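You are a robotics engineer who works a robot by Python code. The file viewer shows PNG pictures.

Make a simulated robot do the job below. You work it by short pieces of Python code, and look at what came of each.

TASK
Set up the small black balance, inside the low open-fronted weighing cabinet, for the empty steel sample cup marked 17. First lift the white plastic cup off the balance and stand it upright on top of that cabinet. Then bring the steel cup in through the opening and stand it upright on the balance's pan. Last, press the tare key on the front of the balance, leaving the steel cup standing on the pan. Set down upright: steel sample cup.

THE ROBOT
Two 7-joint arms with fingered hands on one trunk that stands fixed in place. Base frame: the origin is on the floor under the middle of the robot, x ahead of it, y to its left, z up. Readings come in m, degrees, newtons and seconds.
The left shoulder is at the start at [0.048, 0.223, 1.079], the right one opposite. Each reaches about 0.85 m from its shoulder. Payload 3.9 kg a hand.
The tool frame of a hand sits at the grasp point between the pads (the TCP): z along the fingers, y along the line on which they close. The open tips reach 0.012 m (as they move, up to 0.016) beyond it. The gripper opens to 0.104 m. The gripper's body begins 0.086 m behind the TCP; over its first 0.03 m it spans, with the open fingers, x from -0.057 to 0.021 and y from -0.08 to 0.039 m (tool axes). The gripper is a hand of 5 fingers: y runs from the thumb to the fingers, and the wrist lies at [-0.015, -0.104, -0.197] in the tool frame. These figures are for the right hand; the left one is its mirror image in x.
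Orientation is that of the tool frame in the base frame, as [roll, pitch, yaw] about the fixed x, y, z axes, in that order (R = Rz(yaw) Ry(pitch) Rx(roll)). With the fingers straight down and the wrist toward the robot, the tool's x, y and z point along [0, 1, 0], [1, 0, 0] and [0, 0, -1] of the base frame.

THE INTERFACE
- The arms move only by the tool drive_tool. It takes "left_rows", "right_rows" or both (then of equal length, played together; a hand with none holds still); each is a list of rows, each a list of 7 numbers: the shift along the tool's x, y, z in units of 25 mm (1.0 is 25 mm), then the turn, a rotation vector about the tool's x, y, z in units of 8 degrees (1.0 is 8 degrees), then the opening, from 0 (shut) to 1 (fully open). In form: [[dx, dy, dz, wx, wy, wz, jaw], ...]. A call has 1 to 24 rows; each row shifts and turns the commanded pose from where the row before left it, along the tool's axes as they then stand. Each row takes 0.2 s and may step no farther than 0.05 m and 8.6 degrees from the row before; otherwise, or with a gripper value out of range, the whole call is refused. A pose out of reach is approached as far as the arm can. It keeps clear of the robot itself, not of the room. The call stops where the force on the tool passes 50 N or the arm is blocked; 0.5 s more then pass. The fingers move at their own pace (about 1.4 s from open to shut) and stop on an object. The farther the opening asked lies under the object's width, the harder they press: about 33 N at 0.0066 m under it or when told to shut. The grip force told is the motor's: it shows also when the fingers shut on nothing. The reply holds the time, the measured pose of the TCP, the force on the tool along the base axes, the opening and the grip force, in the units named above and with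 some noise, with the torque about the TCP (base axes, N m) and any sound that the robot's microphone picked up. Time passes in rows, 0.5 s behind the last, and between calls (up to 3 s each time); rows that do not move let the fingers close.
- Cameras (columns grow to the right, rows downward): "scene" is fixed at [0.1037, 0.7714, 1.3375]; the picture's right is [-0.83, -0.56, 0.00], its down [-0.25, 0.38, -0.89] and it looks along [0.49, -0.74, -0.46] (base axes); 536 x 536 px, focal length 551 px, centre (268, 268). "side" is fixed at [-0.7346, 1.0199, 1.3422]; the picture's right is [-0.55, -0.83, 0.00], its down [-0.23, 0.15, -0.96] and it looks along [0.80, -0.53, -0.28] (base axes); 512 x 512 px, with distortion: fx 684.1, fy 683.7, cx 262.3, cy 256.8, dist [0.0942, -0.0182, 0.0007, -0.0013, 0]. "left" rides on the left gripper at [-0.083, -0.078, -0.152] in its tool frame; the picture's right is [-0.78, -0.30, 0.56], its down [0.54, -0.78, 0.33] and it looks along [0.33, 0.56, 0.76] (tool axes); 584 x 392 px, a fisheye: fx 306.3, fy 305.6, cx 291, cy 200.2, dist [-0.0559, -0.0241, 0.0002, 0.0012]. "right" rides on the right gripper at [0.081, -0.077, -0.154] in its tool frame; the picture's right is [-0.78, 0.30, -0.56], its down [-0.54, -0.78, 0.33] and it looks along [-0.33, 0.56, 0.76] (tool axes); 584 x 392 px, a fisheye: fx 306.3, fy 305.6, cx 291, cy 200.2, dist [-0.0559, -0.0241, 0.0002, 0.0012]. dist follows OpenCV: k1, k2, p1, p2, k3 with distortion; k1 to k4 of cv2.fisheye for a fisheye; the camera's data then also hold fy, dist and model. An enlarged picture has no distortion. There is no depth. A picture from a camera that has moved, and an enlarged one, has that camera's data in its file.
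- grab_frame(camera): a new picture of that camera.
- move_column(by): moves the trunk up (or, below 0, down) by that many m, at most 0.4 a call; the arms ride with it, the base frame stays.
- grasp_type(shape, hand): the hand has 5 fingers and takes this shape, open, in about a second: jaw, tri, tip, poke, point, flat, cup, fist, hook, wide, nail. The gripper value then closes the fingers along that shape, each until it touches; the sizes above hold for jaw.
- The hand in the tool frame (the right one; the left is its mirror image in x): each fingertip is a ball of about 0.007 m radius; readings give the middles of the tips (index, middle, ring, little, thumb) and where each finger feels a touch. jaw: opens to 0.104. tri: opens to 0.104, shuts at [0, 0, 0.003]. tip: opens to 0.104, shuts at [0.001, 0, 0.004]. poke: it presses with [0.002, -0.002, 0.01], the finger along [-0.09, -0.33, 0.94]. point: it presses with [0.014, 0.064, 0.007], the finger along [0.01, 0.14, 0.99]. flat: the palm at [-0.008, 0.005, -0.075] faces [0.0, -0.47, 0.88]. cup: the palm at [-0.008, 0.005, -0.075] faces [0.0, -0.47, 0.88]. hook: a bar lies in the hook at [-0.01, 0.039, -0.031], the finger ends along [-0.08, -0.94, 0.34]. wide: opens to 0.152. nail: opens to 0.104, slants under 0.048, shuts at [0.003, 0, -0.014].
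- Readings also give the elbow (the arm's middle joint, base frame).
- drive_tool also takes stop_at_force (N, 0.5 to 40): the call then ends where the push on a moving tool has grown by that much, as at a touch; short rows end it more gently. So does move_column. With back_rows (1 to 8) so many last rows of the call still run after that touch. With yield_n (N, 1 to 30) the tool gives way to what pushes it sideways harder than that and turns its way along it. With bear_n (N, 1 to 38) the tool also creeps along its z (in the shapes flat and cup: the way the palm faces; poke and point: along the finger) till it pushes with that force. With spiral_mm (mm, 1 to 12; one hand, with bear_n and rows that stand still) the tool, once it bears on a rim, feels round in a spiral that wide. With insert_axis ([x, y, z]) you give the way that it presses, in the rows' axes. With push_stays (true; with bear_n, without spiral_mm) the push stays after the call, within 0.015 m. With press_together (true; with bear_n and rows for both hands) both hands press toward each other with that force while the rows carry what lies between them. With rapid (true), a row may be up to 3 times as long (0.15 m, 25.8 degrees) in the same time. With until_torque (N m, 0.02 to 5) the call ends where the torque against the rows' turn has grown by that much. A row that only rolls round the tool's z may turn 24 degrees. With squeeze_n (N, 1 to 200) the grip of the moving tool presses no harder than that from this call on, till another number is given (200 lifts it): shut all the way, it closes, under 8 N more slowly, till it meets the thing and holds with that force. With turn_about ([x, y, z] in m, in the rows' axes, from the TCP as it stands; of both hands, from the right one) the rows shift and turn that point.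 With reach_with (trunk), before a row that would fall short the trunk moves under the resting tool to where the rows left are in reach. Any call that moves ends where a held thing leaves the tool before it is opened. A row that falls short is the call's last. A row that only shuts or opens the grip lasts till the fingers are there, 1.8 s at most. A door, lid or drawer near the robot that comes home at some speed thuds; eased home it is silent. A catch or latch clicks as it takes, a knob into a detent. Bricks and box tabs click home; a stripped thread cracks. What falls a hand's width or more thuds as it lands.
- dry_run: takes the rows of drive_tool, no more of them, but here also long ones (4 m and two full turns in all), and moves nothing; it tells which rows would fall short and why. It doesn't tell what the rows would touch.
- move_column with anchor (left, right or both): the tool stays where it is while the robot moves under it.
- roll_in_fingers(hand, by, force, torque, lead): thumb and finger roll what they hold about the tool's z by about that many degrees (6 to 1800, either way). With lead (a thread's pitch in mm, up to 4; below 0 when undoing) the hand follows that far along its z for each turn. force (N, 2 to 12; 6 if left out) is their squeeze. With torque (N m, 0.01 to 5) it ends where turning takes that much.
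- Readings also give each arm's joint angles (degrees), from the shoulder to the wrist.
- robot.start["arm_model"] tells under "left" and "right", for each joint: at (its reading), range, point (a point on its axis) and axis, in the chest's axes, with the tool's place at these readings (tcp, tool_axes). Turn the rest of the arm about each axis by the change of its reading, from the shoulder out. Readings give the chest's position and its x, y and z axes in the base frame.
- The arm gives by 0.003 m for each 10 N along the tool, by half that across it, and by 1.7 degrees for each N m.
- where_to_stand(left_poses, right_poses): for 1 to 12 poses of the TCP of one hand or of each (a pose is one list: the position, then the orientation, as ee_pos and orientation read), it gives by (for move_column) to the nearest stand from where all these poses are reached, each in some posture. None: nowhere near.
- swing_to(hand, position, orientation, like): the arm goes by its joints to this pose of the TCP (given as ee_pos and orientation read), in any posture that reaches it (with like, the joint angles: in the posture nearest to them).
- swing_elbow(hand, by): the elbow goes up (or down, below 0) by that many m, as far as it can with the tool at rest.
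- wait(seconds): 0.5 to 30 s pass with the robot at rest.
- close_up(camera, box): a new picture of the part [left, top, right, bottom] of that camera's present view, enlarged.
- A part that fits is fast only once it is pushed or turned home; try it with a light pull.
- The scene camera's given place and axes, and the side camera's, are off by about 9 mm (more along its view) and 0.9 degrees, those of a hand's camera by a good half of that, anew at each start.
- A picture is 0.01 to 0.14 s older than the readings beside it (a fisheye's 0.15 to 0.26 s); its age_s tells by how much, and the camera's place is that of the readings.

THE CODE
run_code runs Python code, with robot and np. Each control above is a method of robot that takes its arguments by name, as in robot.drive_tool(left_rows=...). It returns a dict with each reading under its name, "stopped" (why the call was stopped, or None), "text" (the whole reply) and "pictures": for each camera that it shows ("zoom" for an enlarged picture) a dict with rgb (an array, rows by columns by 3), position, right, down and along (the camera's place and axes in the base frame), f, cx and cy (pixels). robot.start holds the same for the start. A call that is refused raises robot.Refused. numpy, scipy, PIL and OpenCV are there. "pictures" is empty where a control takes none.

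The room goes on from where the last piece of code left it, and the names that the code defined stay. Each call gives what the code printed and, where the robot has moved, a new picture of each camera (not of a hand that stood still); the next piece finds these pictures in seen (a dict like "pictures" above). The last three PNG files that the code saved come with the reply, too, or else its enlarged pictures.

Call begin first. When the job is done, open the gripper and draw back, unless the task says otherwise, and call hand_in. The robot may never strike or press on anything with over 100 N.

Request:
begin()

```text
The code runs in /workdir/runs/start0.
time_s: 0.0
left_ee_pos: [0.4028, 0.3813, 1.2229]
left_orientation: [179.9, 0.1, 90.0]
left_contact_force: [-0.2, 0.0, 0.3]
left_ft_torque: [0.0, 0.0, 0.0]
left_width: 0.1037
left_gripper_force: 0.1
left_shape: jaw
left_fingertips: [[-0.0055, 0.058, 0.0026], [0.011, 0.0591, 0.0038], [0.0268, 0.0601, 0.0005], [0.0426, 0.0563, -0.0193], [-0.0006, -0.0593, 0.002]]
left_joint angles: [8.5, 121.7, 37.9, 94.6, 114.9, -85.7, 23.1]
left_elbow: [0.0598, 0.496, 1.2597]
right_ee_pos: [0.4725, -0.0255, 1.2044]
right_orientation: [-179.8, 0.0, 89.9]
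right_contact_force: [1.0, 0.7, -0.6]
right_ft_torque: [-0.02, -0.02, 0.0]
right_width: 0.1038
right_gripper_force: 0.0
right_shape: jaw
right_fingertips: [[0.0054, 0.0575, 0.0032], [-0.0108, 0.0588, 0.0037], [-0.0281, 0.059, 0.0001], [-0.0428, 0.0564, -0.0186], [-0.0003, -0.0584, 0.0027]]
right_joint angles: [138.0, 18.8, -83.0, 85.5, -87.3, 98.3, -112.9]
right_elbow: [0.2881, -0.3106, 1.2862]
trunk travel left (down, up): [-0.2, 0.191]
chest position: [0.0094, 0.0016, 1.0831]
chest axes: [[0.9912, -0.0002, -0.1321], [0.0, 1.0, -0.0015], [0.1321, 0.0015, 0.9912]]
at 0 s; pictures: scene, right, left, side
```

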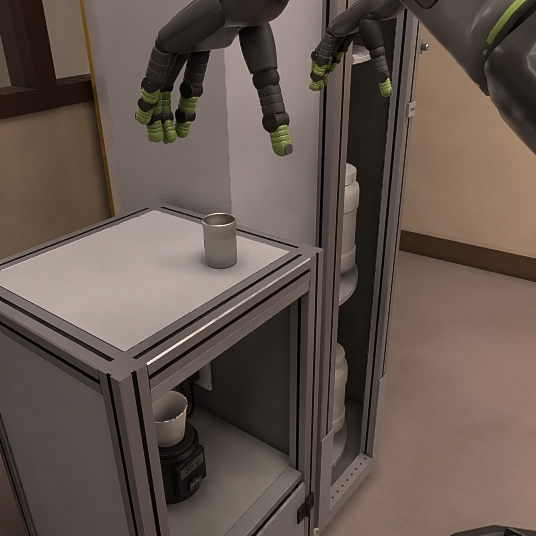

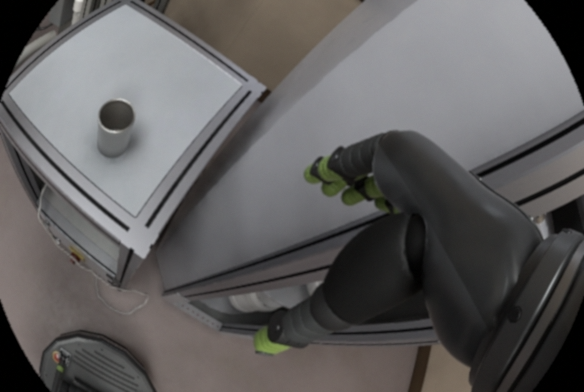

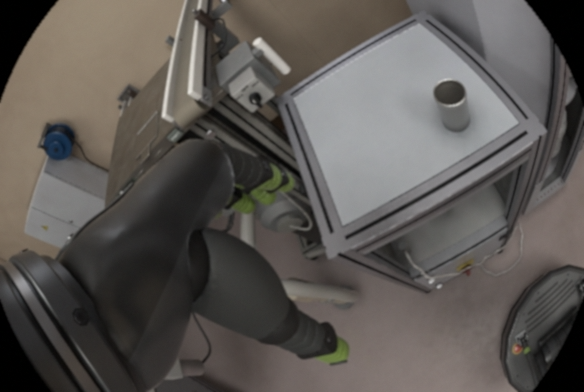

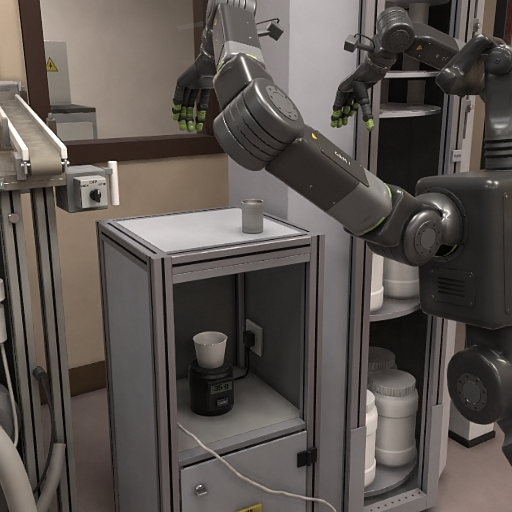

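```python
import numpy as np, json
from PIL import Image
print(robot.start.keys())
for k,v in robot.start['pictures'].items():
    print(k,{a:(b if a!='rgb' else b.shape) for a,b in v.items()})
print(robot.start['arm_model'])
z1=robot.close_up(camera='side',box=[160,310,280,430])
z2=robot.close_up(camera='scene',box=[120,370,260,510])
z3=robot.close_up(camera='side',box=[90,180,340,480])
for z in (z1,z2,z3):
    print({a:(b if a!='rgb' else b.shape) for a,b in z['pictures']['zoom'].items()})
```

```text
dict_keys(['stopped', 'text', 'time_s', 'left_ee_pos', 'left_orientation', 'left_contact_force', 'left_ft_torque', 'left_width', 'left_gripper_force', 'left_shape', 'left_fingertips', 'left_joint angles', 'left_elbow', 'right_ee_pos', 'right_orientation', 'right_contact_force', 'right_ft_torque', 'right_width', 'right_gripper_force', 'right_shape', 'right_fingertips', 'right_joint angles', 'right_elbow', 'trunk travel left (down, up)', 'chest position', 'chest axes', 'pictures', 'arm_model'])
scene {'position': array([0.1037, 0.7714, 1.3375]), 'right': array([-0.8314, -0.5556,  0.    ]), 'down': array([-0.2544,  0.3807, -0.889 ]), 'along': array([ 0.4939, -0.7391, -0.4579]), 'f': 551.2, 'cx': 268.0, 'cy': 268.0, 'age_s': 0.12, 'rgb': (536, 536, 3)}
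right {'position': array([0.3966, 0.057 , 1.3578]), 'right': array([ 0.2969, -0.7746,  0.5584]), 'down': array([-0.777 , -0.5359, -0.3302]), 'along': array([ 0.555 , -0.3359, -0.761 ]), 'f': 306.3, 'cx': 291.0, 'cy': 200.2, 'fy': 305.6, 'dist': array([-0.0559, -0.0241,  0.0002,  0.0012]), 'model': 'fisheye', 'age_s': 0.198, 'rgb': (392, 584, 3)}
left {'position': array([0.325 , 0.2982, 1.3765]), 'right': array([-0.2948, -0.7772, -0.5559]), 'down': array([-0.7773,  0.5334, -0.3334]), 'along': array([ 0.5557,  0.3339, -0.7614]), 'f': 306.3, 'cx': 291.0, 'cy': 200.2, 'fy': 305.6, 'dist': array([-0.0559, -0.0241,  0.0002,  0.0012]), 'model': 'fisheye', 'age_s': 0.234, 'rgb': (392, 584, 3)}
side {'position': array([-0.7346,  1.0199,  1.3422]), 'right': array([-0.551 , -0.8345,  0.    ]), 'down': array([-0.2306,  0.1523, -0.9611]), 'along': array([ 0.802 , -0.5296, -0.2764]), 'f': 684.1, 'cx': 262.3, 'cy': 256.8, 'fy': 683.7, 'dist': array([ 0.0942, -0.0182,  0.0007, -0.0013,  0.    ]), 'model': 'radial', 'age_s': 0.069, 'rgb': (512, 512, 3)}
{'left': {'at': [8.53, 121.68, 37.87, 94.61, 114.87, -85.65, 23.06], 'range': [[-66.0, 170.0], [-23.0, 147.0], [-147.0, 147.0], [2.0, 144.0], [-164.0, 164.0], [-115.0, 115.0], [-172.0, 172.0]], 'point': [[0.039, 0.1519, 0.0008], [0.039, 0.2214, 0.0009], [0.0313, 0.305, 0.052], [0.0274, 0.4934, 0.1841], [0.0953, 0.4721, 0.2526], [0.2407, 0.3918, 0.3739], [0.2793, 0.3919, 0.3347]], 'axis': [[0.0002, -1.0, -0.0015], [0.9888, 0.0, 0.1491], [0.0785, -0.8502, -0.5206], [0.7071, 0.4156, -0.5721], [-0.7068, 0.3905, -0.5899], [-0.2776, -0.9201, -0.2764], [-0.7024, -0.0019, 0.7118]], 'slides': [False, False, False, False, False, False, False], 'tcp': [0.3703, 0.3772, 0.1922], 'tool_axes': [[-0.0013, 1.0, 0.0014], [0.9912, 0.0011, 0.1326], [0.1326,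 0.0015, -0.9912]]}, 'right': {'at': [137.99, 18.77, -83.0, 85.45, -87.3, 98.29, -112.91], 'range': [[-66.0, 170.0], [-23.0, 147.0], [-147.0, 147.0], [2.0, 144.0], [-164.0, 164.0], [-115.0, 115.0], [-172.0, 172.0]], 'point': [[0.0391, -0.1552, 0.0003], [0.0391, -0.2247, 0.0002], [0.1013, -0.2564, 0.0693], [0.249, -0.3116, 0.2371], [0.2781, -0.2314, 0.2869], [0.3136, -0.0442, 0.3641], [0.3521, -0.044, 0.3249]], 'axis': [[0.0002, -1.0, -0.0015], [0.7436, 0.0012, -0.6686], [0.6331, -0.3227, 0.7036], [-0.7643, -0.1166, 0.6343], [0.1725, 0.9107, 0.3753], [-0.6568, 0.3903, -0.6452], [0.7015, 0.0024, -0.7126]], 'slides': [False, False, False, False, False, False, False], 'tcp': [0.443, -0.0286, 0.1823], 'tool_axes': [[-0.0009, 1.0, 0.0025], [0.9913, 0.0005, 0.1314], [0.1314, 0.0026, -0.9913]]}}
{'position': array([-0.7346,  1.0199,  1.3422]), 'right': array([-0.551 , -0.8345,  0.    ]), 'down': array([-0.2306,  0.1523, -0.9611]), 'along': array([ 0.802 , -0.5296, -0.2764]), 'f': 2926.6, 'cx': 436.1, 'cy': -226.0, 'age_s': 0.069, 'rgb': (512, 512, 3)}
{'position': array([0.1037, 0.7714, 1.3375]), 'right': array([-0.8314, -0.5556,  0.    ]), 'down': array([-0.2544,  0.3807, -0.889 ]), 'along': array([ 0.4939, -0.7391, -0.4579]), 'f': 2110.4, 'cx': 566.6, 'cy': -390.5, 'age_s': 0.12, 'rgb': (536, 536, 3)}
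{'position': array([-0.7346,  1.0199,  1.3422]), 'right': array([-0.551 , -0.8345,  0.    ]), 'down': array([-0.2306,  0.1523, -0.9611]), 'along': array([ 0.802 , -0.5296, -0.2764]), 'f': 1176.8, 'cx': 336.2, 'cy': 131.9, 'age_s': 0.069, 'rgb': (512, 512, 3)}
at 0 s; pictures: 002_zoom.png, 003_zoom.png, 004_zoom.png
```

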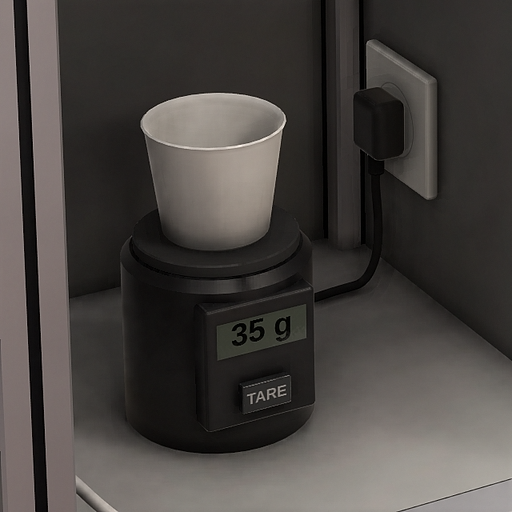

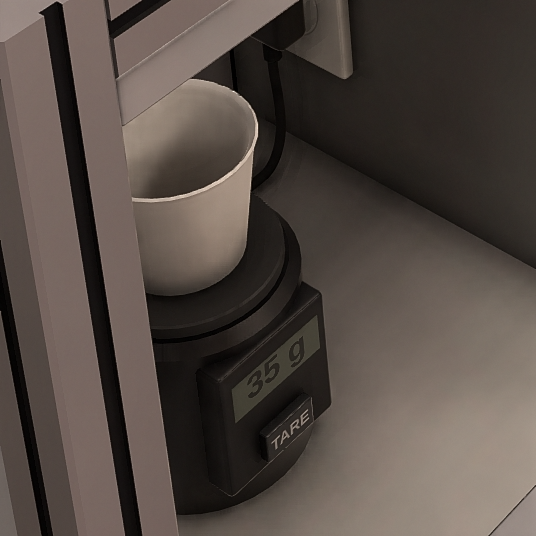

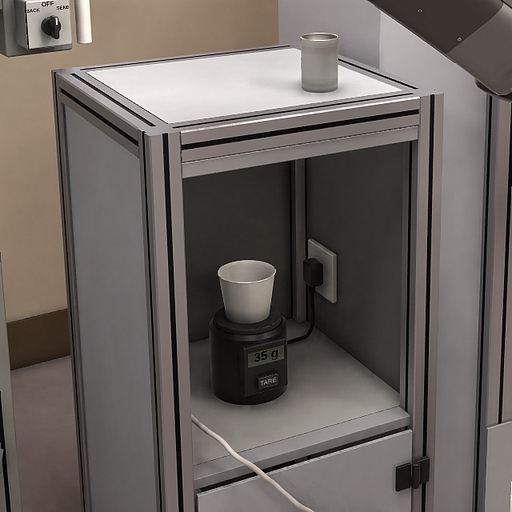

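```python
import cv2
from scipy.spatial.transform import Rotation as Rot
from PIL import ImageDraw
def ray(c,u,v):
    f=c['f']; fy=c.get('fy',f)
    if c.get('model')=='fisheye':
        K=np.array([[f,0,c['cx']],[0,fy,c['cy']],[0,0,1.]])
        x,y=cv2.fisheye.undistortPoints(np.array([[[u,v]]],float),K,np.array(c['dist'],float))[0,0]
    elif c.get('model')=='radial':
        K=np.array([[f,0,c['cx']],[0,fy,c['cy']],[0,0,1.]])
        x,y=cv2.undistortPoints(np.array([[[u,v]]],float),K,np.array(c['dist'],float))[0,0]
    else:
        x,y=(u-c['cx'])/f,(v-c['cy'])/fy
    d=x*np.array(c['right'])+y*np.array(c['down'])+np.array(c['along'])
    return np.array(c['position']),d/np.linalg.norm(d)
def proj(c,P):
    P=np.atleast_2d(np.array(P,float))-np.array(c['position'])
    Q=np.stack([P@c['right'],P@c['down'],P@c['along']],1)
    f=c['f']; fy=c.get('fy',f)
    K=np.array([[f,0,c['cx']],[0,fy,c['cy']],[0,0,1.]])
    if c.get('model')=='fisheye':
        r=np.hypot(Q[:,0],Q[:,1]); th=np.arctan2(r,Q[:,2]); k=c['dist']
        td=th*(1+k[0]*th**2+k[1]*th**4+k[2]*th**6+k[3]*th**8)
        s=td/np.maximum(r,1e-9)
        return np.stack([c['cx']+f*Q[:,0]*s,c['cy']+fy*Q[:,1]*s],1)
    if c.get('model')=='radial':
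        return cv2.projectPoints(Q,np.zeros(3),np.zeros(3),K,np.array(c['dist'],float))[0][:,0]
    return np.stack([c['cx']+f*Q[:,0]/Q[:,2],c['cy']+fy*Q[:,1]/Q[:,2]],1)
def tri(*obs):
    A=np.zeros((3,3));b=np.zeros(3);rs=[]
    for c,u,v in obs:
        o,d=ray(c,u,v);M=np.eye(3)-np.outer(d,d);A+=M;b+=M@o;rs.append((o,M))
    p=np.linalg.solve(A,b)
    return p,[round(float(np.linalg.norm(M@(p-o))),4) for o,M in rs]
def onz(c,u,v,z):
    o,d=ray(c,u,v);return o+d*(z-o[2])/d[2]
def onplane(c,u,v,p0,n):
    o,d=ray(c,u,v);return o+d*((np.array(p0)-o)@n)/(d@np.array(n))
def zoom(cam,box):
    return robot.close_up(camera=cam,box=box)['pictures']['zoom']
np.set_printoptions(precision=4,suppress=True)
S0=robot.start['pictures']
za=zoom('scene',[150,180,340,370])
zb=zoom('left',[270,0,560,290])
zc=zoom('right',[0,0,290,290])
```

```text
at 0 s; pictures: 005_zoom.png, 006_zoom.png, 007_zoom.png
```

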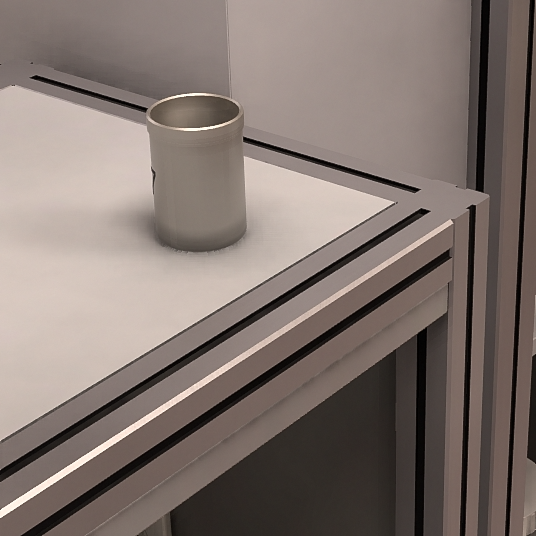

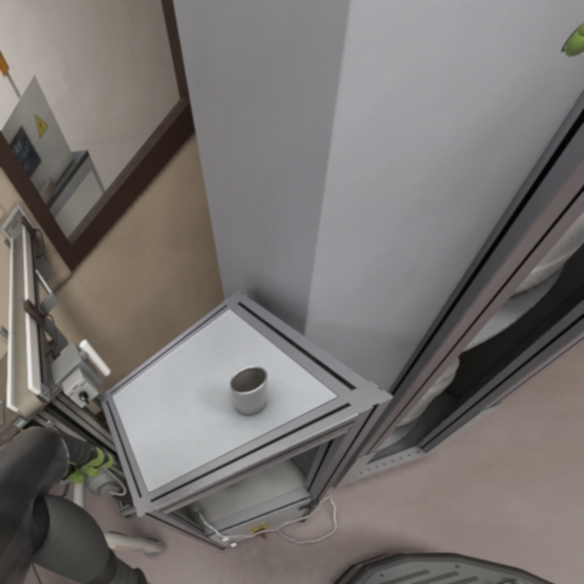

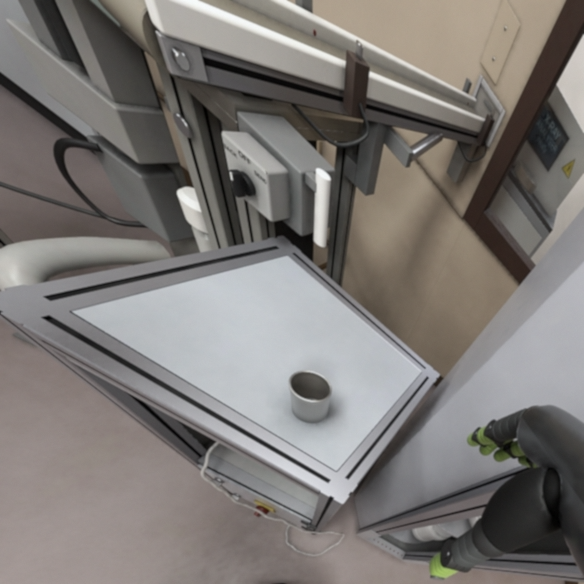

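```python
sc,sd,L,Rr=S0['scene'],S0['side'],S0['left'],S0['right']
Z1=z1['pictures']['zoom'];Z2=z2['pictures']['zoom'];Z3=z3['pictures']['zoom']
# white panel corners: front-right(robot's right), front-left, back-left, back-right
print('FR',tri((za,396,202),(zb,338,396),(zc,338,471),(Z3,402,93)))
print('FR hands',tri((zb,338,396),(zc,338,471)))
print('FL',tri((sc,124,350),(zb,148,491),(zc,71,311),(Z3,170,122)))
print('FL hands',tri((zb,148,491),(zc,71,311)))
print('BL',tri((zb,113,398),(zc,288,255),(Z3,87,72)))
print('BL hands',tri((zb,113,398),(zc,288,255)))
print('BR',tri((za,14,86),(zb,228,308),(zc,421,371)))
print('BR hands',tri((zb,228,308),(zc,421,371)))
print('steel rim',tri((za,195,111),(zb,249,379),(zc,310,385),(Z3,319.5,37)))
print('steel rim hands',tri((zb,249,379),(zc,310,385)))
print('white rim',tri((Z1,213,121),(Z2,180,140)))
print('tare',tri((Z1,267,395),(Z2,291,431)))
print('disp',tri((Z1,262,333),(Z2,277,368)))
```

```text
FR (array([0.5184, 0.0784, 0.9506]), [0.0041, 0.0136, 0.0052, 0.0058])
FR hands (array([0.5097, 0.0785, 0.967 ]), [0.0081, 0.0081])
FL (array([0.5384, 0.4223, 0.956 ]), [0.0017, 0.0073, 0.0058, 0.0017])
FL hands (array([0.5299, 0.4106, 0.9749]), [0.0031, 0.0031])
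BL (array([0.8606, 0.3995, 0.9554]), [0.0099, 0.0108, 0.0038])
BL hands (array([0.8351, 0.3873, 0.978 ]), [0.0076, 0.0076])
BR (array([0.8425, 0.0579, 0.9538]), [0.0071, 0.0113, 0.0108])
BR hands (array([0.8094, 0.064 , 0.9854]), [0.0062, 0.0062])
steel rim (array([0.5871, 0.1716, 1.0265]), [0.0049, 0.0139, 0.0084, 0.0029])
steel rim hands (array([0.5715, 0.1686, 1.049 ]), [0.0073, 0.0073])
white rim (array([0.6734, 0.2447, 0.6702]), [0.003, 0.003])
tare (array([0.6192, 0.2431, 0.5143]), [0.0022, 0.0022])
disp (array([0.626 , 0.2419, 0.5513]), [0.0021, 0.0021])
at 0 s; pictures: none, as the robot has not moved
```

```python
print('tall floor corner', onz(Rr,165,292,0.0), onz(Rr,222,330,0.0), onz(L,523,214,0.0))
print('tall floor corner scene', onz(sc,372,470,0.0), onz(sc,330,525,0.0), onz(sd,437,505,0))
print('conveyor switch',tri((sd,113,162),(zb,85,343),(zc,323,172)))
print('conveyor near end',tri((sd,60,160),(zb,45,395)))
def Rtool(yaw,pitch,hand='left',roll=0):
    # handshake pose: index up; yaw of tool z about vertical; pitch down positive
    if hand=='left': R0=np.array([[0,0,-1],[0,1,0],[1,0,0]],float).T
    else: R0=np.array([[0,0,1],[0,-1,0],[1,0,0]],float).T
    return (Rot.from_euler('z',yaw,degrees=True)*Rot.from_euler('y',pitch,degrees=True)*Rot.from_euler('x',roll,degrees=True)).as_matrix()@R0
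def eul(R): return Rot.from_matrix(R).as_euler('xyz',degrees=True)
for yaw in (0,-20,-35):
  for pit in (10,25,40):
    e=list(eul(Rtool(yaw,pit)))
    r=robot.where_to_stand(left_poses=[[0.673,0.245,0.65]+e,[0.42,0.26,0.72]+e])
    r2=robot.where_to_stand(left_poses=[[0.59,0.17,1.01]+e,[0.6,0.33,1.01]+e,[0.40,0.3,1.05]+e])
    print(yaw,pit,r['text'],'|',r2['text'])
```

```text
tall floor corner [ 0.5856 -0.1348  0.    ] [ 0.547  -0.4509  0.    ] [ 0.5388 -0.1347  0.    ]
tall floor corner scene [ 0.5198 -0.4308  0.    ] [ 0.5357 -0.1854  0.    ] [ 0.5251 -0.4647  0.    ]
conveyor switch (array([0.9205, 0.3728, 1.0975]), [0.0073, 0.0137, 0.0131])
conveyor near end (array([0.8639, 0.522 , 1.1058]), [0.01, 0.01])
0 10 by: 0.0 | by: -0.2
0 25 by: 0.0 | by: None
0 40 by: 0.0 | by: -0.1
-20 10 by: -0.1 | by: -0.2
-20 25 by: 0.0 | by: -0.2
-20 40 by: 0.0 | by: -0.1
-35 10 by: -0.1 | by: -0.2
-35 25 by: 0.0 | by: -0.2
-35 40 by: 0.0 | by: -0.1
at 0 s; pictures: scene, side
```

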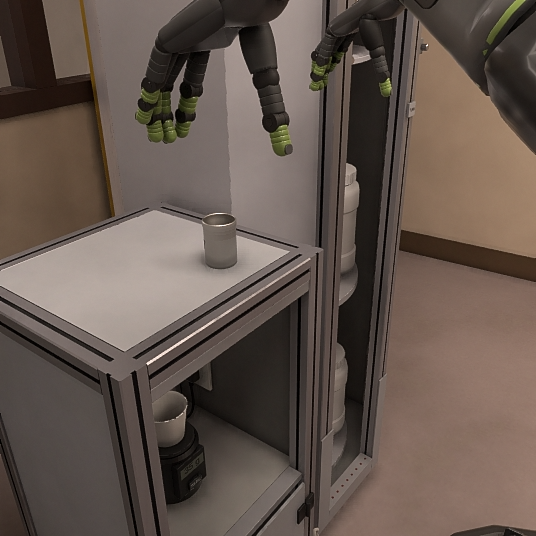

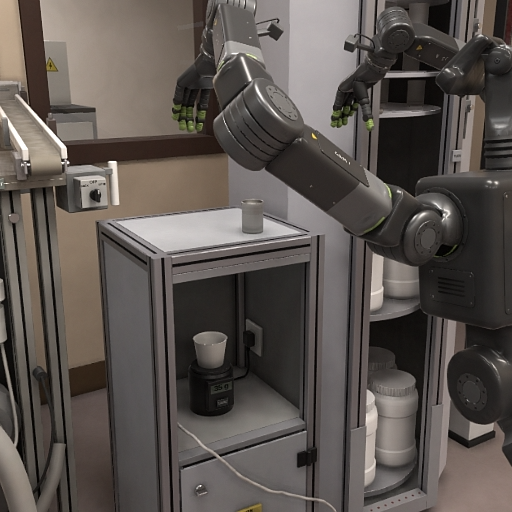

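```python
from scipy.optimize import least_squares
AM=robot.start['arm_model']
ST={'r':robot.start}
def upd(r):
    ST['r']=r; return r
def pose(h='left',r=None):
    r=r or ST['r']
    return np.array(r[h+'_ee_pos'],float),Rot.from_euler('xyz',r[h+'_orientation'],degrees=True).as_matrix()
def chest(r=None):
    r=r or ST['r']; return np.array(r['chest position'],float),np.array(r['chest axes'],float).T
def fk(h,q,ch=None):
    m=AM[h];cp,cR=ch or chest()
    R=np.eye(3);t=np.zeros(3);pts=[]
    for i in range(7):
        p=np.array(m['point'][i]);a=np.array(m['axis'][i]);a=a/np.linalg.norm(a)
        pts.append(cp+cR@(R@p+t))
        Ri=Rot.from_rotvec(a*np.radians(q[i]-m['at'][i])).as_matrix()
        t=t+R@(p-Ri@p);R=R@Ri
    return cp+cR@(R@np.array(m['tcp'])+t),cR@R@np.array(m['tool_axes']).T,np.array(pts)
def ik(h,p,R,q0,ch=None,w=0.0005):
    rg=np.array(AM[h]['range']);q0=np.clip(np.array(q0,float),rg[:,0]+3.1,rg[:,1]-3.1)
    def f(q):
        a,b,_=fk(h,q,ch)
        return np.r_[(a-p)*10,Rot.from_matrix(b@R.T).as_rotvec()*2,w*np.radians(q-q0)*10]
    s=least_squares(f,q0,bounds=(rg[:,0]+3,rg[:,1]-3))
    return s.x,np.linalg.norm(s.fun[:6])
def rows_to(p0,R0,p1,R1,jaw,step=0.03,astep=6.0,n=None):
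    rv=Rot.from_matrix(R0.T@R1).as_rotvec()
    n=n or max(1,int(np.ceil(max(np.linalg.norm(p1-p0)/step,np.degrees(np.linalg.norm(rv))/astep))))
    rows=[];R=R0.copy();dR=Rot.from_rotvec(rv/n).as_matrix()
    for k in range(n):
        rows.append([float(x) for x in np.r_[R.T@((p1-p0)/n)/0.025,np.degrees(rv/n)/8,jaw]]);R=R@dR
    return rows
JAW={'left':1.0,'right':1.0}
def show(r=None,h='left'):
    r=r or ST['r']
    print('t',r['time_s'],'stop',r['stopped'],'pos',r[h+'_ee_pos'],'ori',r[h+'_orientation'],'F',r[h+'_contact_force'],'T',r[h+'_ft_torque'],'w',r[h+'_width'],'g',r[h+'_gripper_force'],'\n  q',r[h+'_joint angles'],'elb',r[h+'_elbow'],'chest',r['chest position'])
    ex=[(k,v) for k,v in r.items() if k not in robot.start and k!='pictures']
    if ex: print('  extra',ex)
def mk(h,wps,jaw=None,step=0.03,astep=6.0):
    p,R=pose(h);rows=[];jaw=JAW[h] if jaw is None else jaw
    for p1,R1 in wps:
        p1=p if p1 is None else np.array(p1,float);R1=R if R1 is None else R1
        rows+=rows_to(p,R,p1,R1,jaw,step,astep);p,R=p1,R1
    return rows
def go(h,wps,jaw=None,step=0.03,astep=6.0,quiet=False,**kw):
    rows=mk(h,wps,jaw,step,astep)
    if jaw is not None: JAW[h]=jaw
    for i in range(0,len(rows),24):
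        r=upd(robot.drive_tool(**{h+'_rows':rows[i:i+24]},**kw))
        if r['stopped']: break
    if not quiet or r['stopped']: show(r,h)
    return r
def dry(h,wps,**kw):
    print(robot.dry_run(**{h+'_rows':mk(h,wps,**kw)})['text'])
print(fk('left',AM['left']['at']))
for nm,p,y,pt in [('look',[0.42,0.30,0.72],-20,25),('grasp',[0.673,0.245,0.65],-20,25),('top',[0.6,0.33,1.01],-20,25),('steel',[0.59,0.17,1.01],-20,25),('mid',[0.38,0.35,0.95],-50,25)]:
    for q0 in ([20,30,0,80,0,0,0],[20,30,0,80,90,40,90],[20,30,0,80,-90,40,-90],[20,30,0,80,90,-40,0],[20,30,0,80,90,-40,-90]):
        q,e=ik('left',np.array(p),Rtool(y,pt),q0)
        print(nm,q.round(0),round(e,3),fk('left',q)[2][[3,5]].round(3).tolist())
```

```text
(array([0.4018, 0.379 , 1.2241]), array([[-0.0011,  1.    ,  0.0005],
       [ 1.    ,  0.0011, -0.    ],
       [ 0.0001,  0.0005, -1.    ]]), array([[0.0482, 0.1535, 1.0785],
       [0.0482, 0.223 , 1.0785],
       [0.0473, 0.3067, 1.1301],
       [0.0609, 0.4953, 1.2612],
       [0.1372, 0.4741, 1.3202],
       [0.2974, 0.3939, 1.4213],
       [0.3305, 0.3939, 1.3774]]))
look [-15. -20.  23. 124.  13. -26.  52.] 0.0 [[-0.055, 0.118, 0.785], [0.21, 0.265, 0.79]]
look [ -4.  55. -39. 124. 136.  68.  -8.] 0.0 [[0.022, 0.484, 0.882], [0.21, 0.265, 0.79]]
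look [ -15.  -20.   24.  123. -161.   26. -133.] 0.047 [[-0.054, 0.119, 0.785], [0.208, 0.271, 0.787]]
look [-15. -20.  23. 124.  13. -26.  52.] 0.0 [[-0.055, 0.118, 0.785], [0.21, 0.265, 0.79]]
look [-22.   7.   4. 124. 150.  31. -64.] 0.0 [[-0.093, 0.264, 0.785], [0.21, 0.265, 0.79]]
grasp [ 30. -20.  33.  67. -30.  -8.  75.] 0.0 [[0.184, 0.121, 0.798], [0.463, 0.21, 0.72]]
grasp [ 34.  21. -42.  67. 138.  44. -16.] 0.0 [[0.199, 0.329, 0.807], [0.463, 0.21, 0.72]]
grasp [  32.  -20.   37.   64. -161.    5. -156.] 0.11 [[0.19, 0.122, 0.8], [0.461, 0.219, 0.708]]
grasp [ 30. -20.  33.  67. -30.  -8.  75.] 0.001 [[0.184, 0.121, 0.798], [0.463, 0.21, 0.72]]
grasp [ 26. -12.  17.  67. 127.  15. -67.] 0.0 [[0.17, 0.161, 0.78], [0.463, 0.21, 0.72]]
top [ 48. -16.  26. 120. -16. -79.  53.] 0.0 [[0.268, 0.144, 0.848], [0.39, 0.295, 1.08]]
top [  50.  -20.   30.  120.  161.   77. -132.] 0.027 [[0.273, 0.12, 0.862], [0.392, 0.292, 1.082]]
top [  77.   67.  -66.  120. -161.   76.  -31.] 0.001 [[0.188, 0.517, 1.036], [0.39, 0.295, 1.08]]
top [ 42.   0.  14. 120. -10. -83.  71.] 0.0 [[0.25, 0.229, 0.82], [0.39, 0.295, 1.08]]
top [  50.  -20.   30.  120.  161.   77. -132.] 0.027 [[0.273, 0.12, 0.862], [0.392, 0.292, 1.082]]
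steel [ 38. -20.  -5. 121. -38. -81.  78.] 0.0 [[0.221, 0.109, 0.824], [0.38, 0.135, 1.08]]
steel [ 47.  13. -28. 121. 161.  99. -70.] 0.0 [[0.268, 0.289, 0.844], [0.38, 0.135, 1.08]]
steel [  95.   42.  -87.  121. -161.   99.  -14.] 0.0 [[0.304, 0.428, 1.07], [0.38, 0.135, 1.08]]
steel [ 38. -20.  -5. 121. -38. -81.  78.] 0.0 [[0.221, 0.109, 0.824], [0.38, 0.135, 1.08]]
steel [  38.  -20.   -5.  121.  142.   81. -102.] 0.0 [[0.221, 0.109, 0.824], [0.38, 0.135, 1.08]]
mid [-14.  30.  50. 141.  68. -65.  64.] 0.004 [[-0.043, 0.4, 0.817], [0.181, 0.425, 1.02]]
mid [-36.  44.  53. 141.  67. -43.  75.] 0.004 [[-0.097, 0.461, 0.906], [0.181, 0.425, 1.02]]
mid [ -17.   32.   50.  141. -112.   62. -114.] 0.004 [[-0.053, 0.409, 0.828], [0.181, 0.425, 1.02]]
mid [ -5.  23.  51. 141.  66. -75.  60.] 0.004 [[-0.006, 0.367, 0.788], [0.181, 0.425, 1.02]]
mid [  8.  13.  54. 141.  63. -91.  52.] 0.004 [[0.063, 0.314, 0.764], [0.181, 0.425, 1.02]]
at 0 s; pictures: none, as the robot has not moved
```

```python
w=[([0.39,-0.08,1.20],None),([0.33,-0.30,1.15],None)]
print(robot.dry_run(right_rows=mk('right',w))['text'])
r=go('right',w)
print(r['text'])
```

```text
every row is in reach
right fingertips at the last pose, as now bent (base frame): [[0.389, -0.295, 1.147], [0.39, -0.312, 1.146], [0.39, -0.329, 1.15], [0.388, -0.344, 1.169], [0.272, -0.301, 1.148]]
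t 3.6 stop None pos [0.3328, -0.2984, 1.1506] ori [-179.8, 0.0, 89.9] F [-0.4, 0.2, 0.2] T [-0.01, 0.01, 0.0] w 0.1038 g 0.1 
  q [141.6, 72.8, -76.1, 122.9, -76.6, 106.1, -127.8] elb [0.1268, -0.5317, 1.1625] chest [0.008, 0.0005, 1.0837]
  extra [("right joints allow a turn about the tool's z of", [50.0, -40.0])]
time_s: 3.6
left_ee_pos: [0.4018, 0.3803, 1.2239]
left_orientation: [179.9, 0.1, 90.0]
left_contact_force: [0.1, 0.1, -0.4]
left_ft_torque: [0.01, 0.01, 0.0]
left_width: 0.1037
left_gripper_force: 0.1
left_shape: jaw
left_fingertips: [[-0.0055, 0.058, 0.0026], [0.011, 0.0591, 0.0038], [0.0268, 0.0601, 0.0005], [0.0426, 0.0563, -0.0193], [-0.0006, -0.0593, 0.002]]
left_joint angles: [8.5, 121.6, 37.8, 94.4, 114.9, -85.7, 22.9]
left_elbow: [0.0594, 0.4958, 1.2609]
right_ee_pos: [0.3328, -0.2984, 1.1506]
right_orientation: [-179.8, 0.0, 89.9]
right_contact_force: [-0.4, 0.2, 0.2]
right_ft_torque: [-0.01, 0.01, 0.0]
right_width: 0.1038
right_gripper_force: 0.1
right_shape: jaw
right_fingertips: [[0.0054, 0.0575, 0.0032], [-0.0108, 0.0588, 0.0037], [-0.0281, 0.059, 0.0001], [-0.0428, 0.0564, -0.0186], [-0.0003, -0.0584, 0.0027]]
right_joint angles: [141.6, 72.8, -76.1, 122.9, -76.6, 106.1, -127.8]
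right_elbow: [0.1268, -0.5317, 1.1625]
right joints allow a turn about the tool's z of: [50.0, -40.0]
trunk travel left (down, up): [-0.2, 0.191]
chest position: [0.008, 0.0005, 1.0837]
chest axes: [[0.9914, 0.0, -0.1311], [0.0, 1.0, -0.0002], [0.1311, 0.0002, 0.9914]]
at 4 s; pictures: scene, right, side
```

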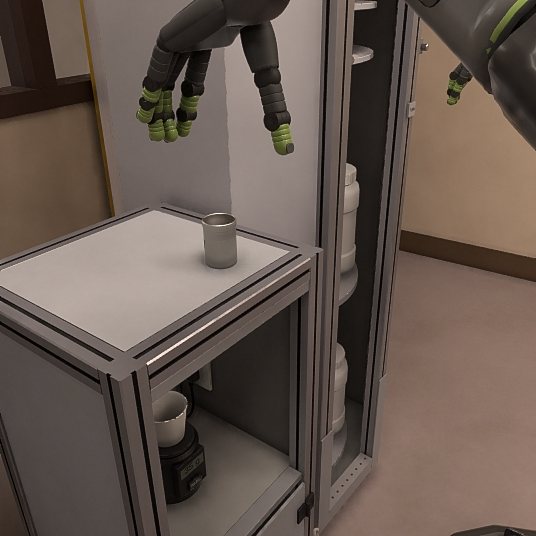

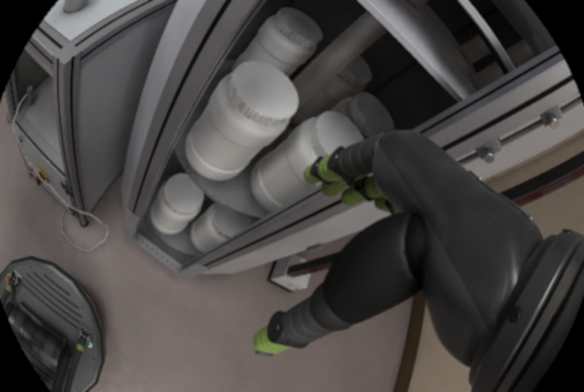

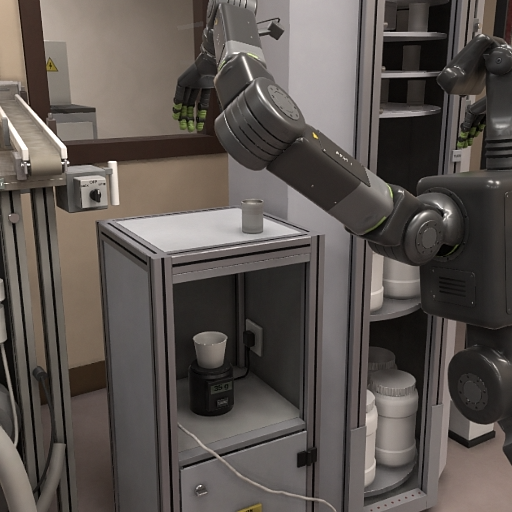

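```python
fr=np.array([0.5184,0.0784,0.95]);fl=np.array([0.5384,0.4223,0.95])
ty=(fl-fr)/np.linalg.norm(fl-fr);nx=np.array([ty[1],-ty[0],0]);p0=fr-0.04*nx
print(nx)
for nm,uv in dict(lintL=(183,177),lintR=(418,139),topL=(183,131),topR=(418,97),floorL=(196,480),floorR=(412,416)).items():
    print(nm,onplane(Z3,*uv,p0,nx))
q0=np.array(ST['r']['left_joint angles'])
for p,y,pt in [([0.52,0.40,1.15],-25,25),([0.50,0.42,1.13],-30,25)]:
    q,e=ik('left',np.array(p),Rtool(y,pt),[35,25,0,110,20,-70,70]);print(q,e)
    for s in np.linspace(0,1,7):
        a,b,pts=fk('left',q0+(q-q0)*s);print(' ',a.round(3),pts[3].round(3),pts[5].round(3))
```

```text
[ 0.9983 -0.0581  0.    ]
lintL [0.4987 0.428  0.8956]
lintR [0.4788 0.0861 0.893 ]
topL [0.4985 0.4257 0.9532]
topR [0.4789 0.0874 0.9518]
floorL [0.4985 0.4258 0.4773]
floorR [0.4788 0.0869 0.4743]
[  56.7312   35.6995   14.0663  122.7292   25.127  -105.5318   84.7085] 1.4717332924190788e-05
  [0.401 0.379 1.226] [0.059 0.494 1.262] [0.296 0.394 1.423]
  [0.395 0.448 1.193] [0.046 0.531 1.189] [0.27  0.454 1.379]
  [0.404 0.489 1.154] [0.056 0.548 1.111] [0.26  0.488 1.326]
  [0.427 0.5   1.122] [0.087 0.545 1.037] [0.266 0.494 1.276]
  [0.461 0.486 1.107] [0.136 0.52  0.977] [0.281 0.475 1.239]
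  [0.496 0.45  1.116] [0.197 0.477 0.938] [0.299 0.436 1.22 ]
  [0.52 0.4  1.15] [0.259 0.417 0.923] [0.308 0.384 1.22 ]
[  48.3747   39.2754   23.4178  123.2446   36.1797 -101.1398   81.2042] 1.2707339930115618e-05
  [0.401 0.379 1.226] [0.059 0.494 1.262] [0.296 0.394 1.423]
  [0.396 0.437 1.197] [0.048 0.53  1.193] [0.271 0.449 1.381]
  [0.403 0.473 1.163] [0.055 0.548 1.118] [0.258 0.482 1.333]
  [0.421 0.486 1.133] [0.079 0.547 1.045] [0.257 0.494 1.284]
  [0.448 0.479 1.114] [0.118 0.527 0.981] [0.265 0.485 1.243]
  [0.476 0.455 1.113] [0.169 0.489 0.933] [0.277 0.46  1.214]
  [0.5  0.42 1.13] [0.223 0.436 0.904] [0.288 0.422 1.2  ]
at 4 s; pictures: none, as the robot has not moved
```

```python
r=upd(robot.swing_to(hand='left',position=[0.50,0.42,1.13],orientation=[float(x) for x in eul(Rtool(-30,25))],like=[48,39,23,123,36,-101,81]))
show(r)
```

```text
t 6.3 stop None pos [0.4991, 0.4201, 1.1291] ori [-179.6, 65.0, 150.4] F [0.3, 0.1, -0.1] T [0.04, 0.03, 0.04] w 0.1036 g 0.1 
  q [59.6, 99.2, -31.2, 123.6, 57.4, -51.5, 126.0] elb [0.0262, 0.5505, 1.1205] chest [0.0057, 0.0, 1.0842]
at 6 s; pictures: scene, left, side
```

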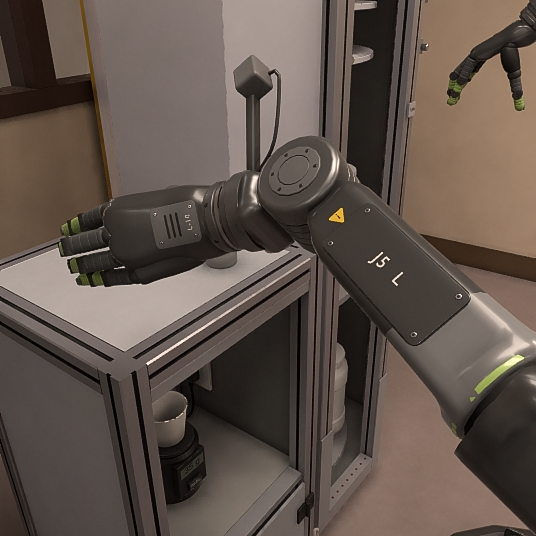

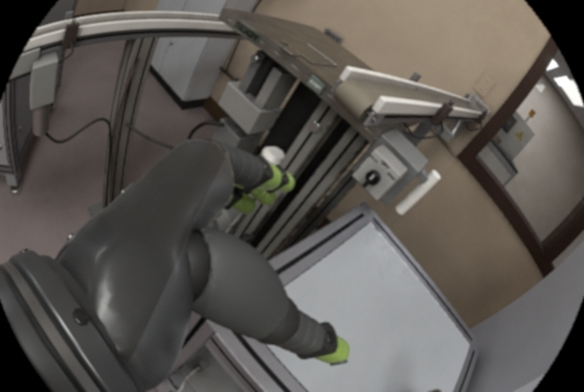

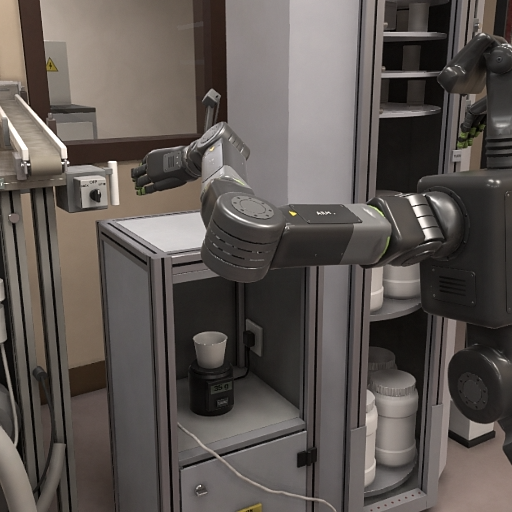

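```python
FR={}
FR['a']=dict(seen)
w=[([0.44,0.30,1.10],Rtool(-70,25))]
dry('left',w)
r=go('left',w)
```

```text
every row is in reach
left fingertips at the last pose, as now bent (base frame): [[0.497, 0.315, 1.105], [0.496, 0.321, 1.089], [0.493, 0.332, 1.075], [0.482, 0.353, 1.07], [0.386, 0.278, 1.099]]
t 8.2 stop None pos [0.4393, 0.2981, 1.1026] ori [-179.6, 64.7, 110.4] F [-0.4, 0.8, -0.7] T [-0.02, 0.01, 0.0] w 0.1036 g 0.0 
  q [66.8, 103.6, -45.1, 124.7, 114.7, -28.7, 63.3] elb [0.0008, 0.5449, 1.1265] chest [0.0057, -0.0001, 1.0842]
  extra [("left joints allow a turn about the tool's z of", [10.0, -120.0])]
at 8 s; pictures: scene, left, side
```

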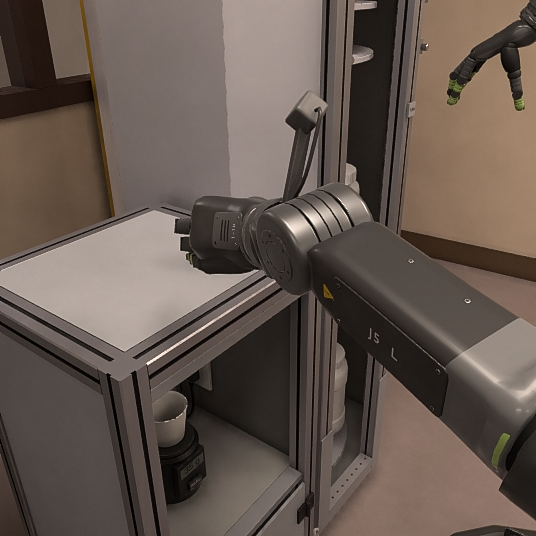

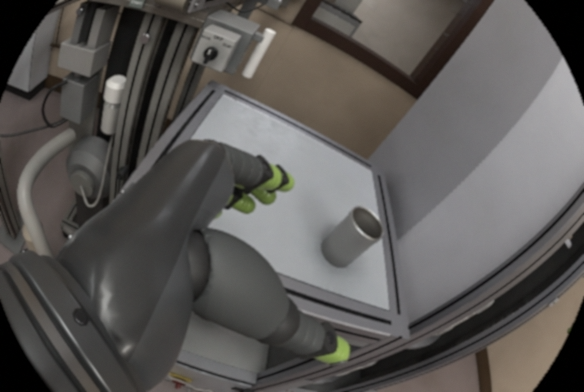

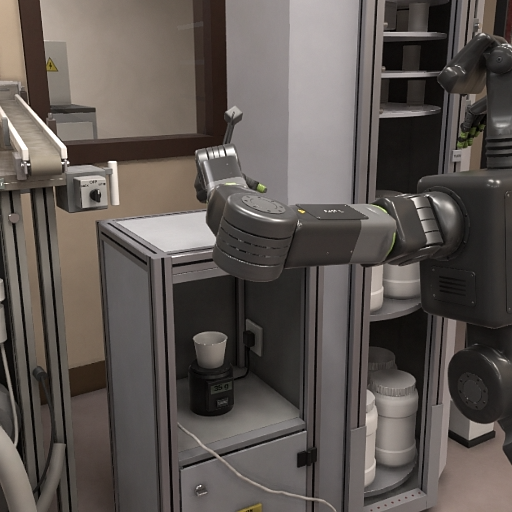

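```python
FR['b']=dict(seen)
SH={}
def shot(name,cam,P=None,half=30,uv=None):
    c=robot.grab_frame(camera=cam)['pictures'][cam]
    u,v=proj(c,P)[0] if uv is None else uv
    H,W=c['rgb'].shape[:2]
    u=min(max(u,half),W-half);v=min(max(v,half),H-half)
    z=zoom(cam,[int(u-half),int(v-half),int(u+half),int(v+half)])
    z['cam']=cam; z['base']={k:c[k] for k in ('position','right','down','along')}; z['tool']=pose('left')
    SH[name]=z;return z
def montage(names,fn,cols=2,gain=None,marks=None):
    S=600;rows=(len(names)+cols-1)//cols
    M=Image.new('RGB',(S*cols,S*rows))
    for i,n in enumerate(names):
        a=SH[n]['rgb']
        if gain: a=(255*(a/255.)**gain).astype(np.uint8)
        im=Image.fromarray(a).copy();d=ImageDraw.Draw(im);d.text((4,4),n,fill=(255,255,0))
        if marks: marks(n,d)
        M.paste(im,(S*(i%cols),S*(i//cols)))
    M.save(fn)
shot('b_steel','left',uv=(350,237),half=50)
shot('b_FR','left',uv=(385,310),half=50)
shot('b_BR','left',uv=(372,170),half=50)
shot('b_BL','left',uv=(224,95),half=50)
shot('b_thumb','left',uv=(335,342),half=50)
shot('b_fing','left',uv=(265,185),half=50)
montage(['b_steel','b_FR','b_BR','b_BL'],'m1.png')
p,R=pose()
tips=np.array(ST['r']['left_fingertips'])
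def mk_t(n,d):
    for t in tips:
        u,v=proj(SH[n],p+R@t)[0];rad=SH[n]['f']*0.007/np.linalg.norm(p+R@t-SH[n]['position']);d.ellipse([u-rad,v-rad,u+rad,v+rad],outline=(255,0,0))
montage(['b_thumb','b_fing'],'m2.png',marks=mk_t)
print({k:v for k,v in SH['b_steel'].items() if k!='rgb'},SH['b_steel']['rgb'].shape)
```

```text
{'position': array([0.3313, 0.369 , 1.2423]), 'right': array([ 0.0097, -0.8856,  0.4644]), 'down': array([-0.7064, -0.3348, -0.6237]), 'along': array([ 0.7078, -0.322 , -0.6288]), 'f': 1626.9, 'cx': -48.0, 'cy': 76.8, 'age_s': 0.244, 'cam': 'left', 'base': {'position': array([0.3313, 0.369 , 1.2423]), 'right': array([ 0.0097, -0.8856,  0.4644]), 'down': array([-0.7064, -0.3348, -0.6237]), 'along': array([ 0.7078, -0.322 , -0.6288])}, 'tool': (array([0.4393, 0.2981, 1.1026]), array([[-0.149 ,  0.9395,  0.3086],
       [ 0.4006,  0.3426, -0.8498],
       [-0.9041, -0.003 , -0.4273]]))} (584, 584, 3)
at 8 s; pictures: m1.png, m2.png
```

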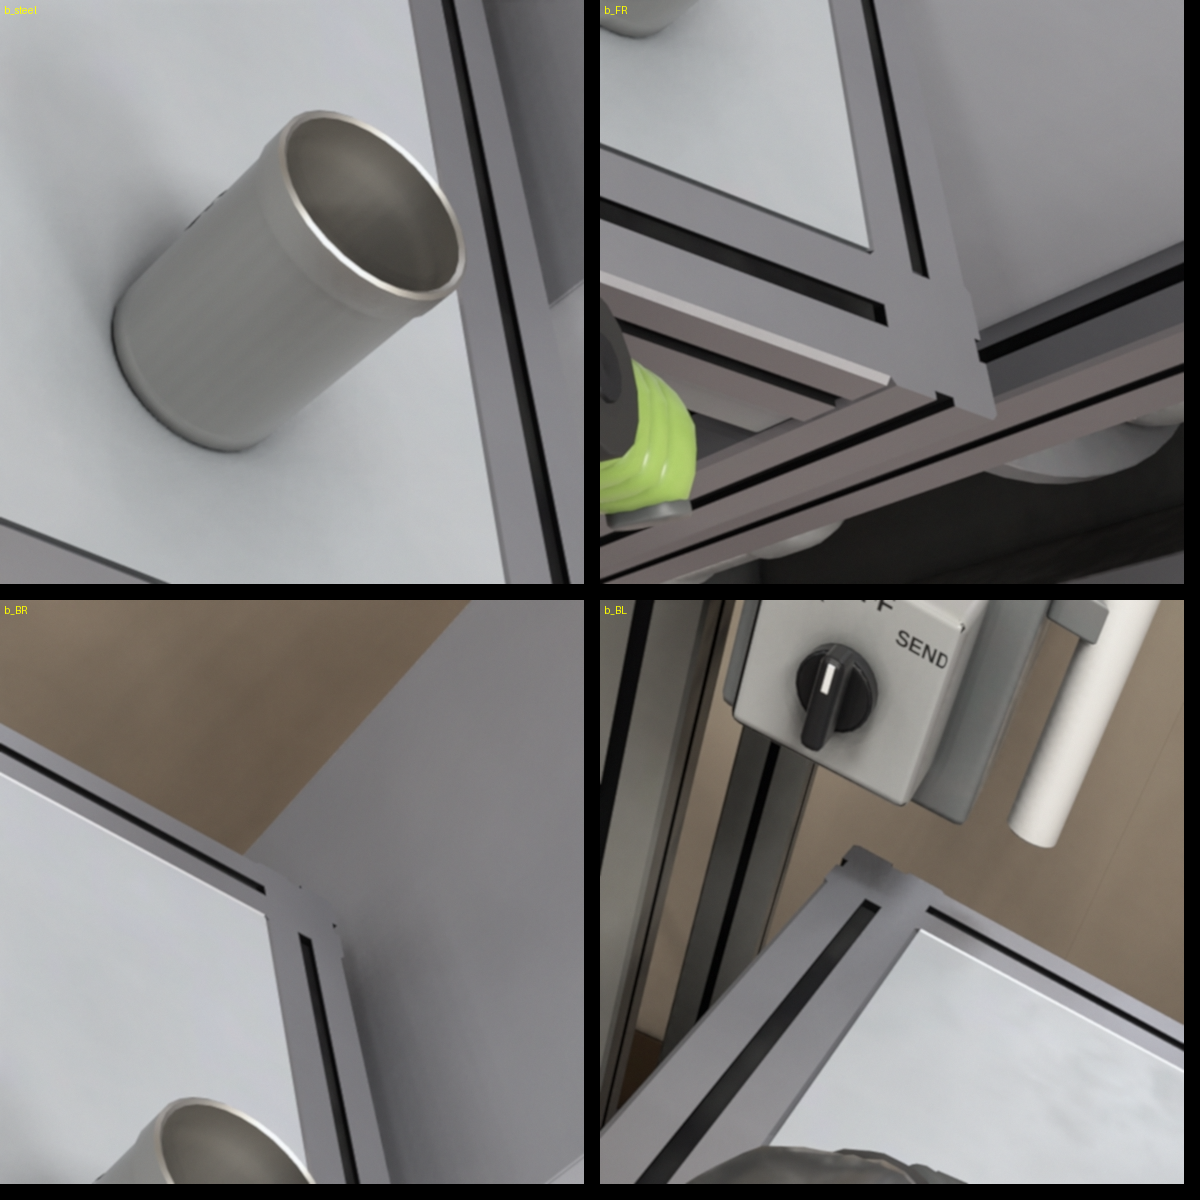

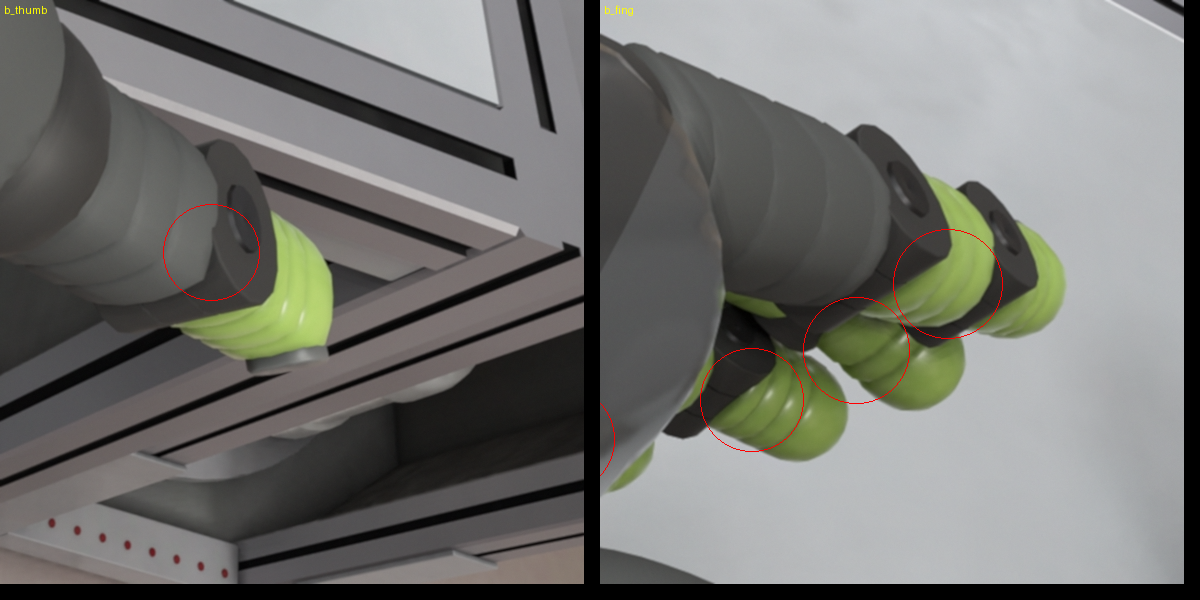

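```python
OBS=[]  # (shot, landmark, u, v)
OBS+=[('b_FR','FR',271,249),('b_BR','BR',266,315),('b_BL','BL',319,329),('b_steel','steel',371,205),('b_BL','knob',230,79)]
w=[([0.46,0.13,1.12],Rtool(-48,28))]
dry('left',w)
r=go('left',w)
r=upd(robot.wait(seconds=0.6));show(r)
LM=dict(FR=[0.5184,0.0784,0.9506],FL=[0.5384,0.4223,0.954],BL=[0.8606,0.3995,0.954],BR=[0.8425,0.0579,0.9538],steel=[0.587,0.1716,1.0265])
for k in ('steel','FR','BR','BL','FL'): shot('c_'+k,'left',LM[k],half=50)
montage(['c_steel','c_FR','c_BR','c_BL'],'m1.png')
montage(['c_FL'],'m2.png',cols=1)
```

```text
every row is in reach
left fingertips at the last pose, as now bent (base frame): [[0.508, 0.167, 1.122], [0.504, 0.173, 1.107], [0.497, 0.182, 1.094], [0.479, 0.198, 1.089], [0.418, 0.091, 1.117]]
t 10.0 stop None pos [0.4623, 0.1316, 1.1169] ori [179.8, 62.2, 132.0] F [0.5, 0.1, 0.2] T [0.01, 0.05, 0.01] w 0.1036 g 0.1 
  q [83.2, 46.6, -42.0, 141.5, 43.8, -101.1, 133.8] elb [0.2783, 0.4533, 1.0346] chest [0.0083, 0.0004, 1.0836]
  extra [("left joints allow a turn about the tool's z of", [10.0, -40.0])]
t 10.6 stop None pos [0.4624, 0.1313, 1.1166] ori [179.7, 62.1, 131.8] F [-0.3, -0.9, -0.2] T [0.01, 0.04, 0.0] w 0.1036 g 0.1 
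  q [83.1, 46.7, -42.0, 141.6, 43.9, -100.9, 133.7] elb [0.2787, 0.4522, 1.0364] chest [0.0085, 0.0001, 1.0836]
  extra [('left_mean force', [0.3, -0.09, 0.01]), ('right_mean force', [-0.1, -0.11, -0.34])]
at 11 s; pictures: scene, left, side, m1.png, m2.png
```

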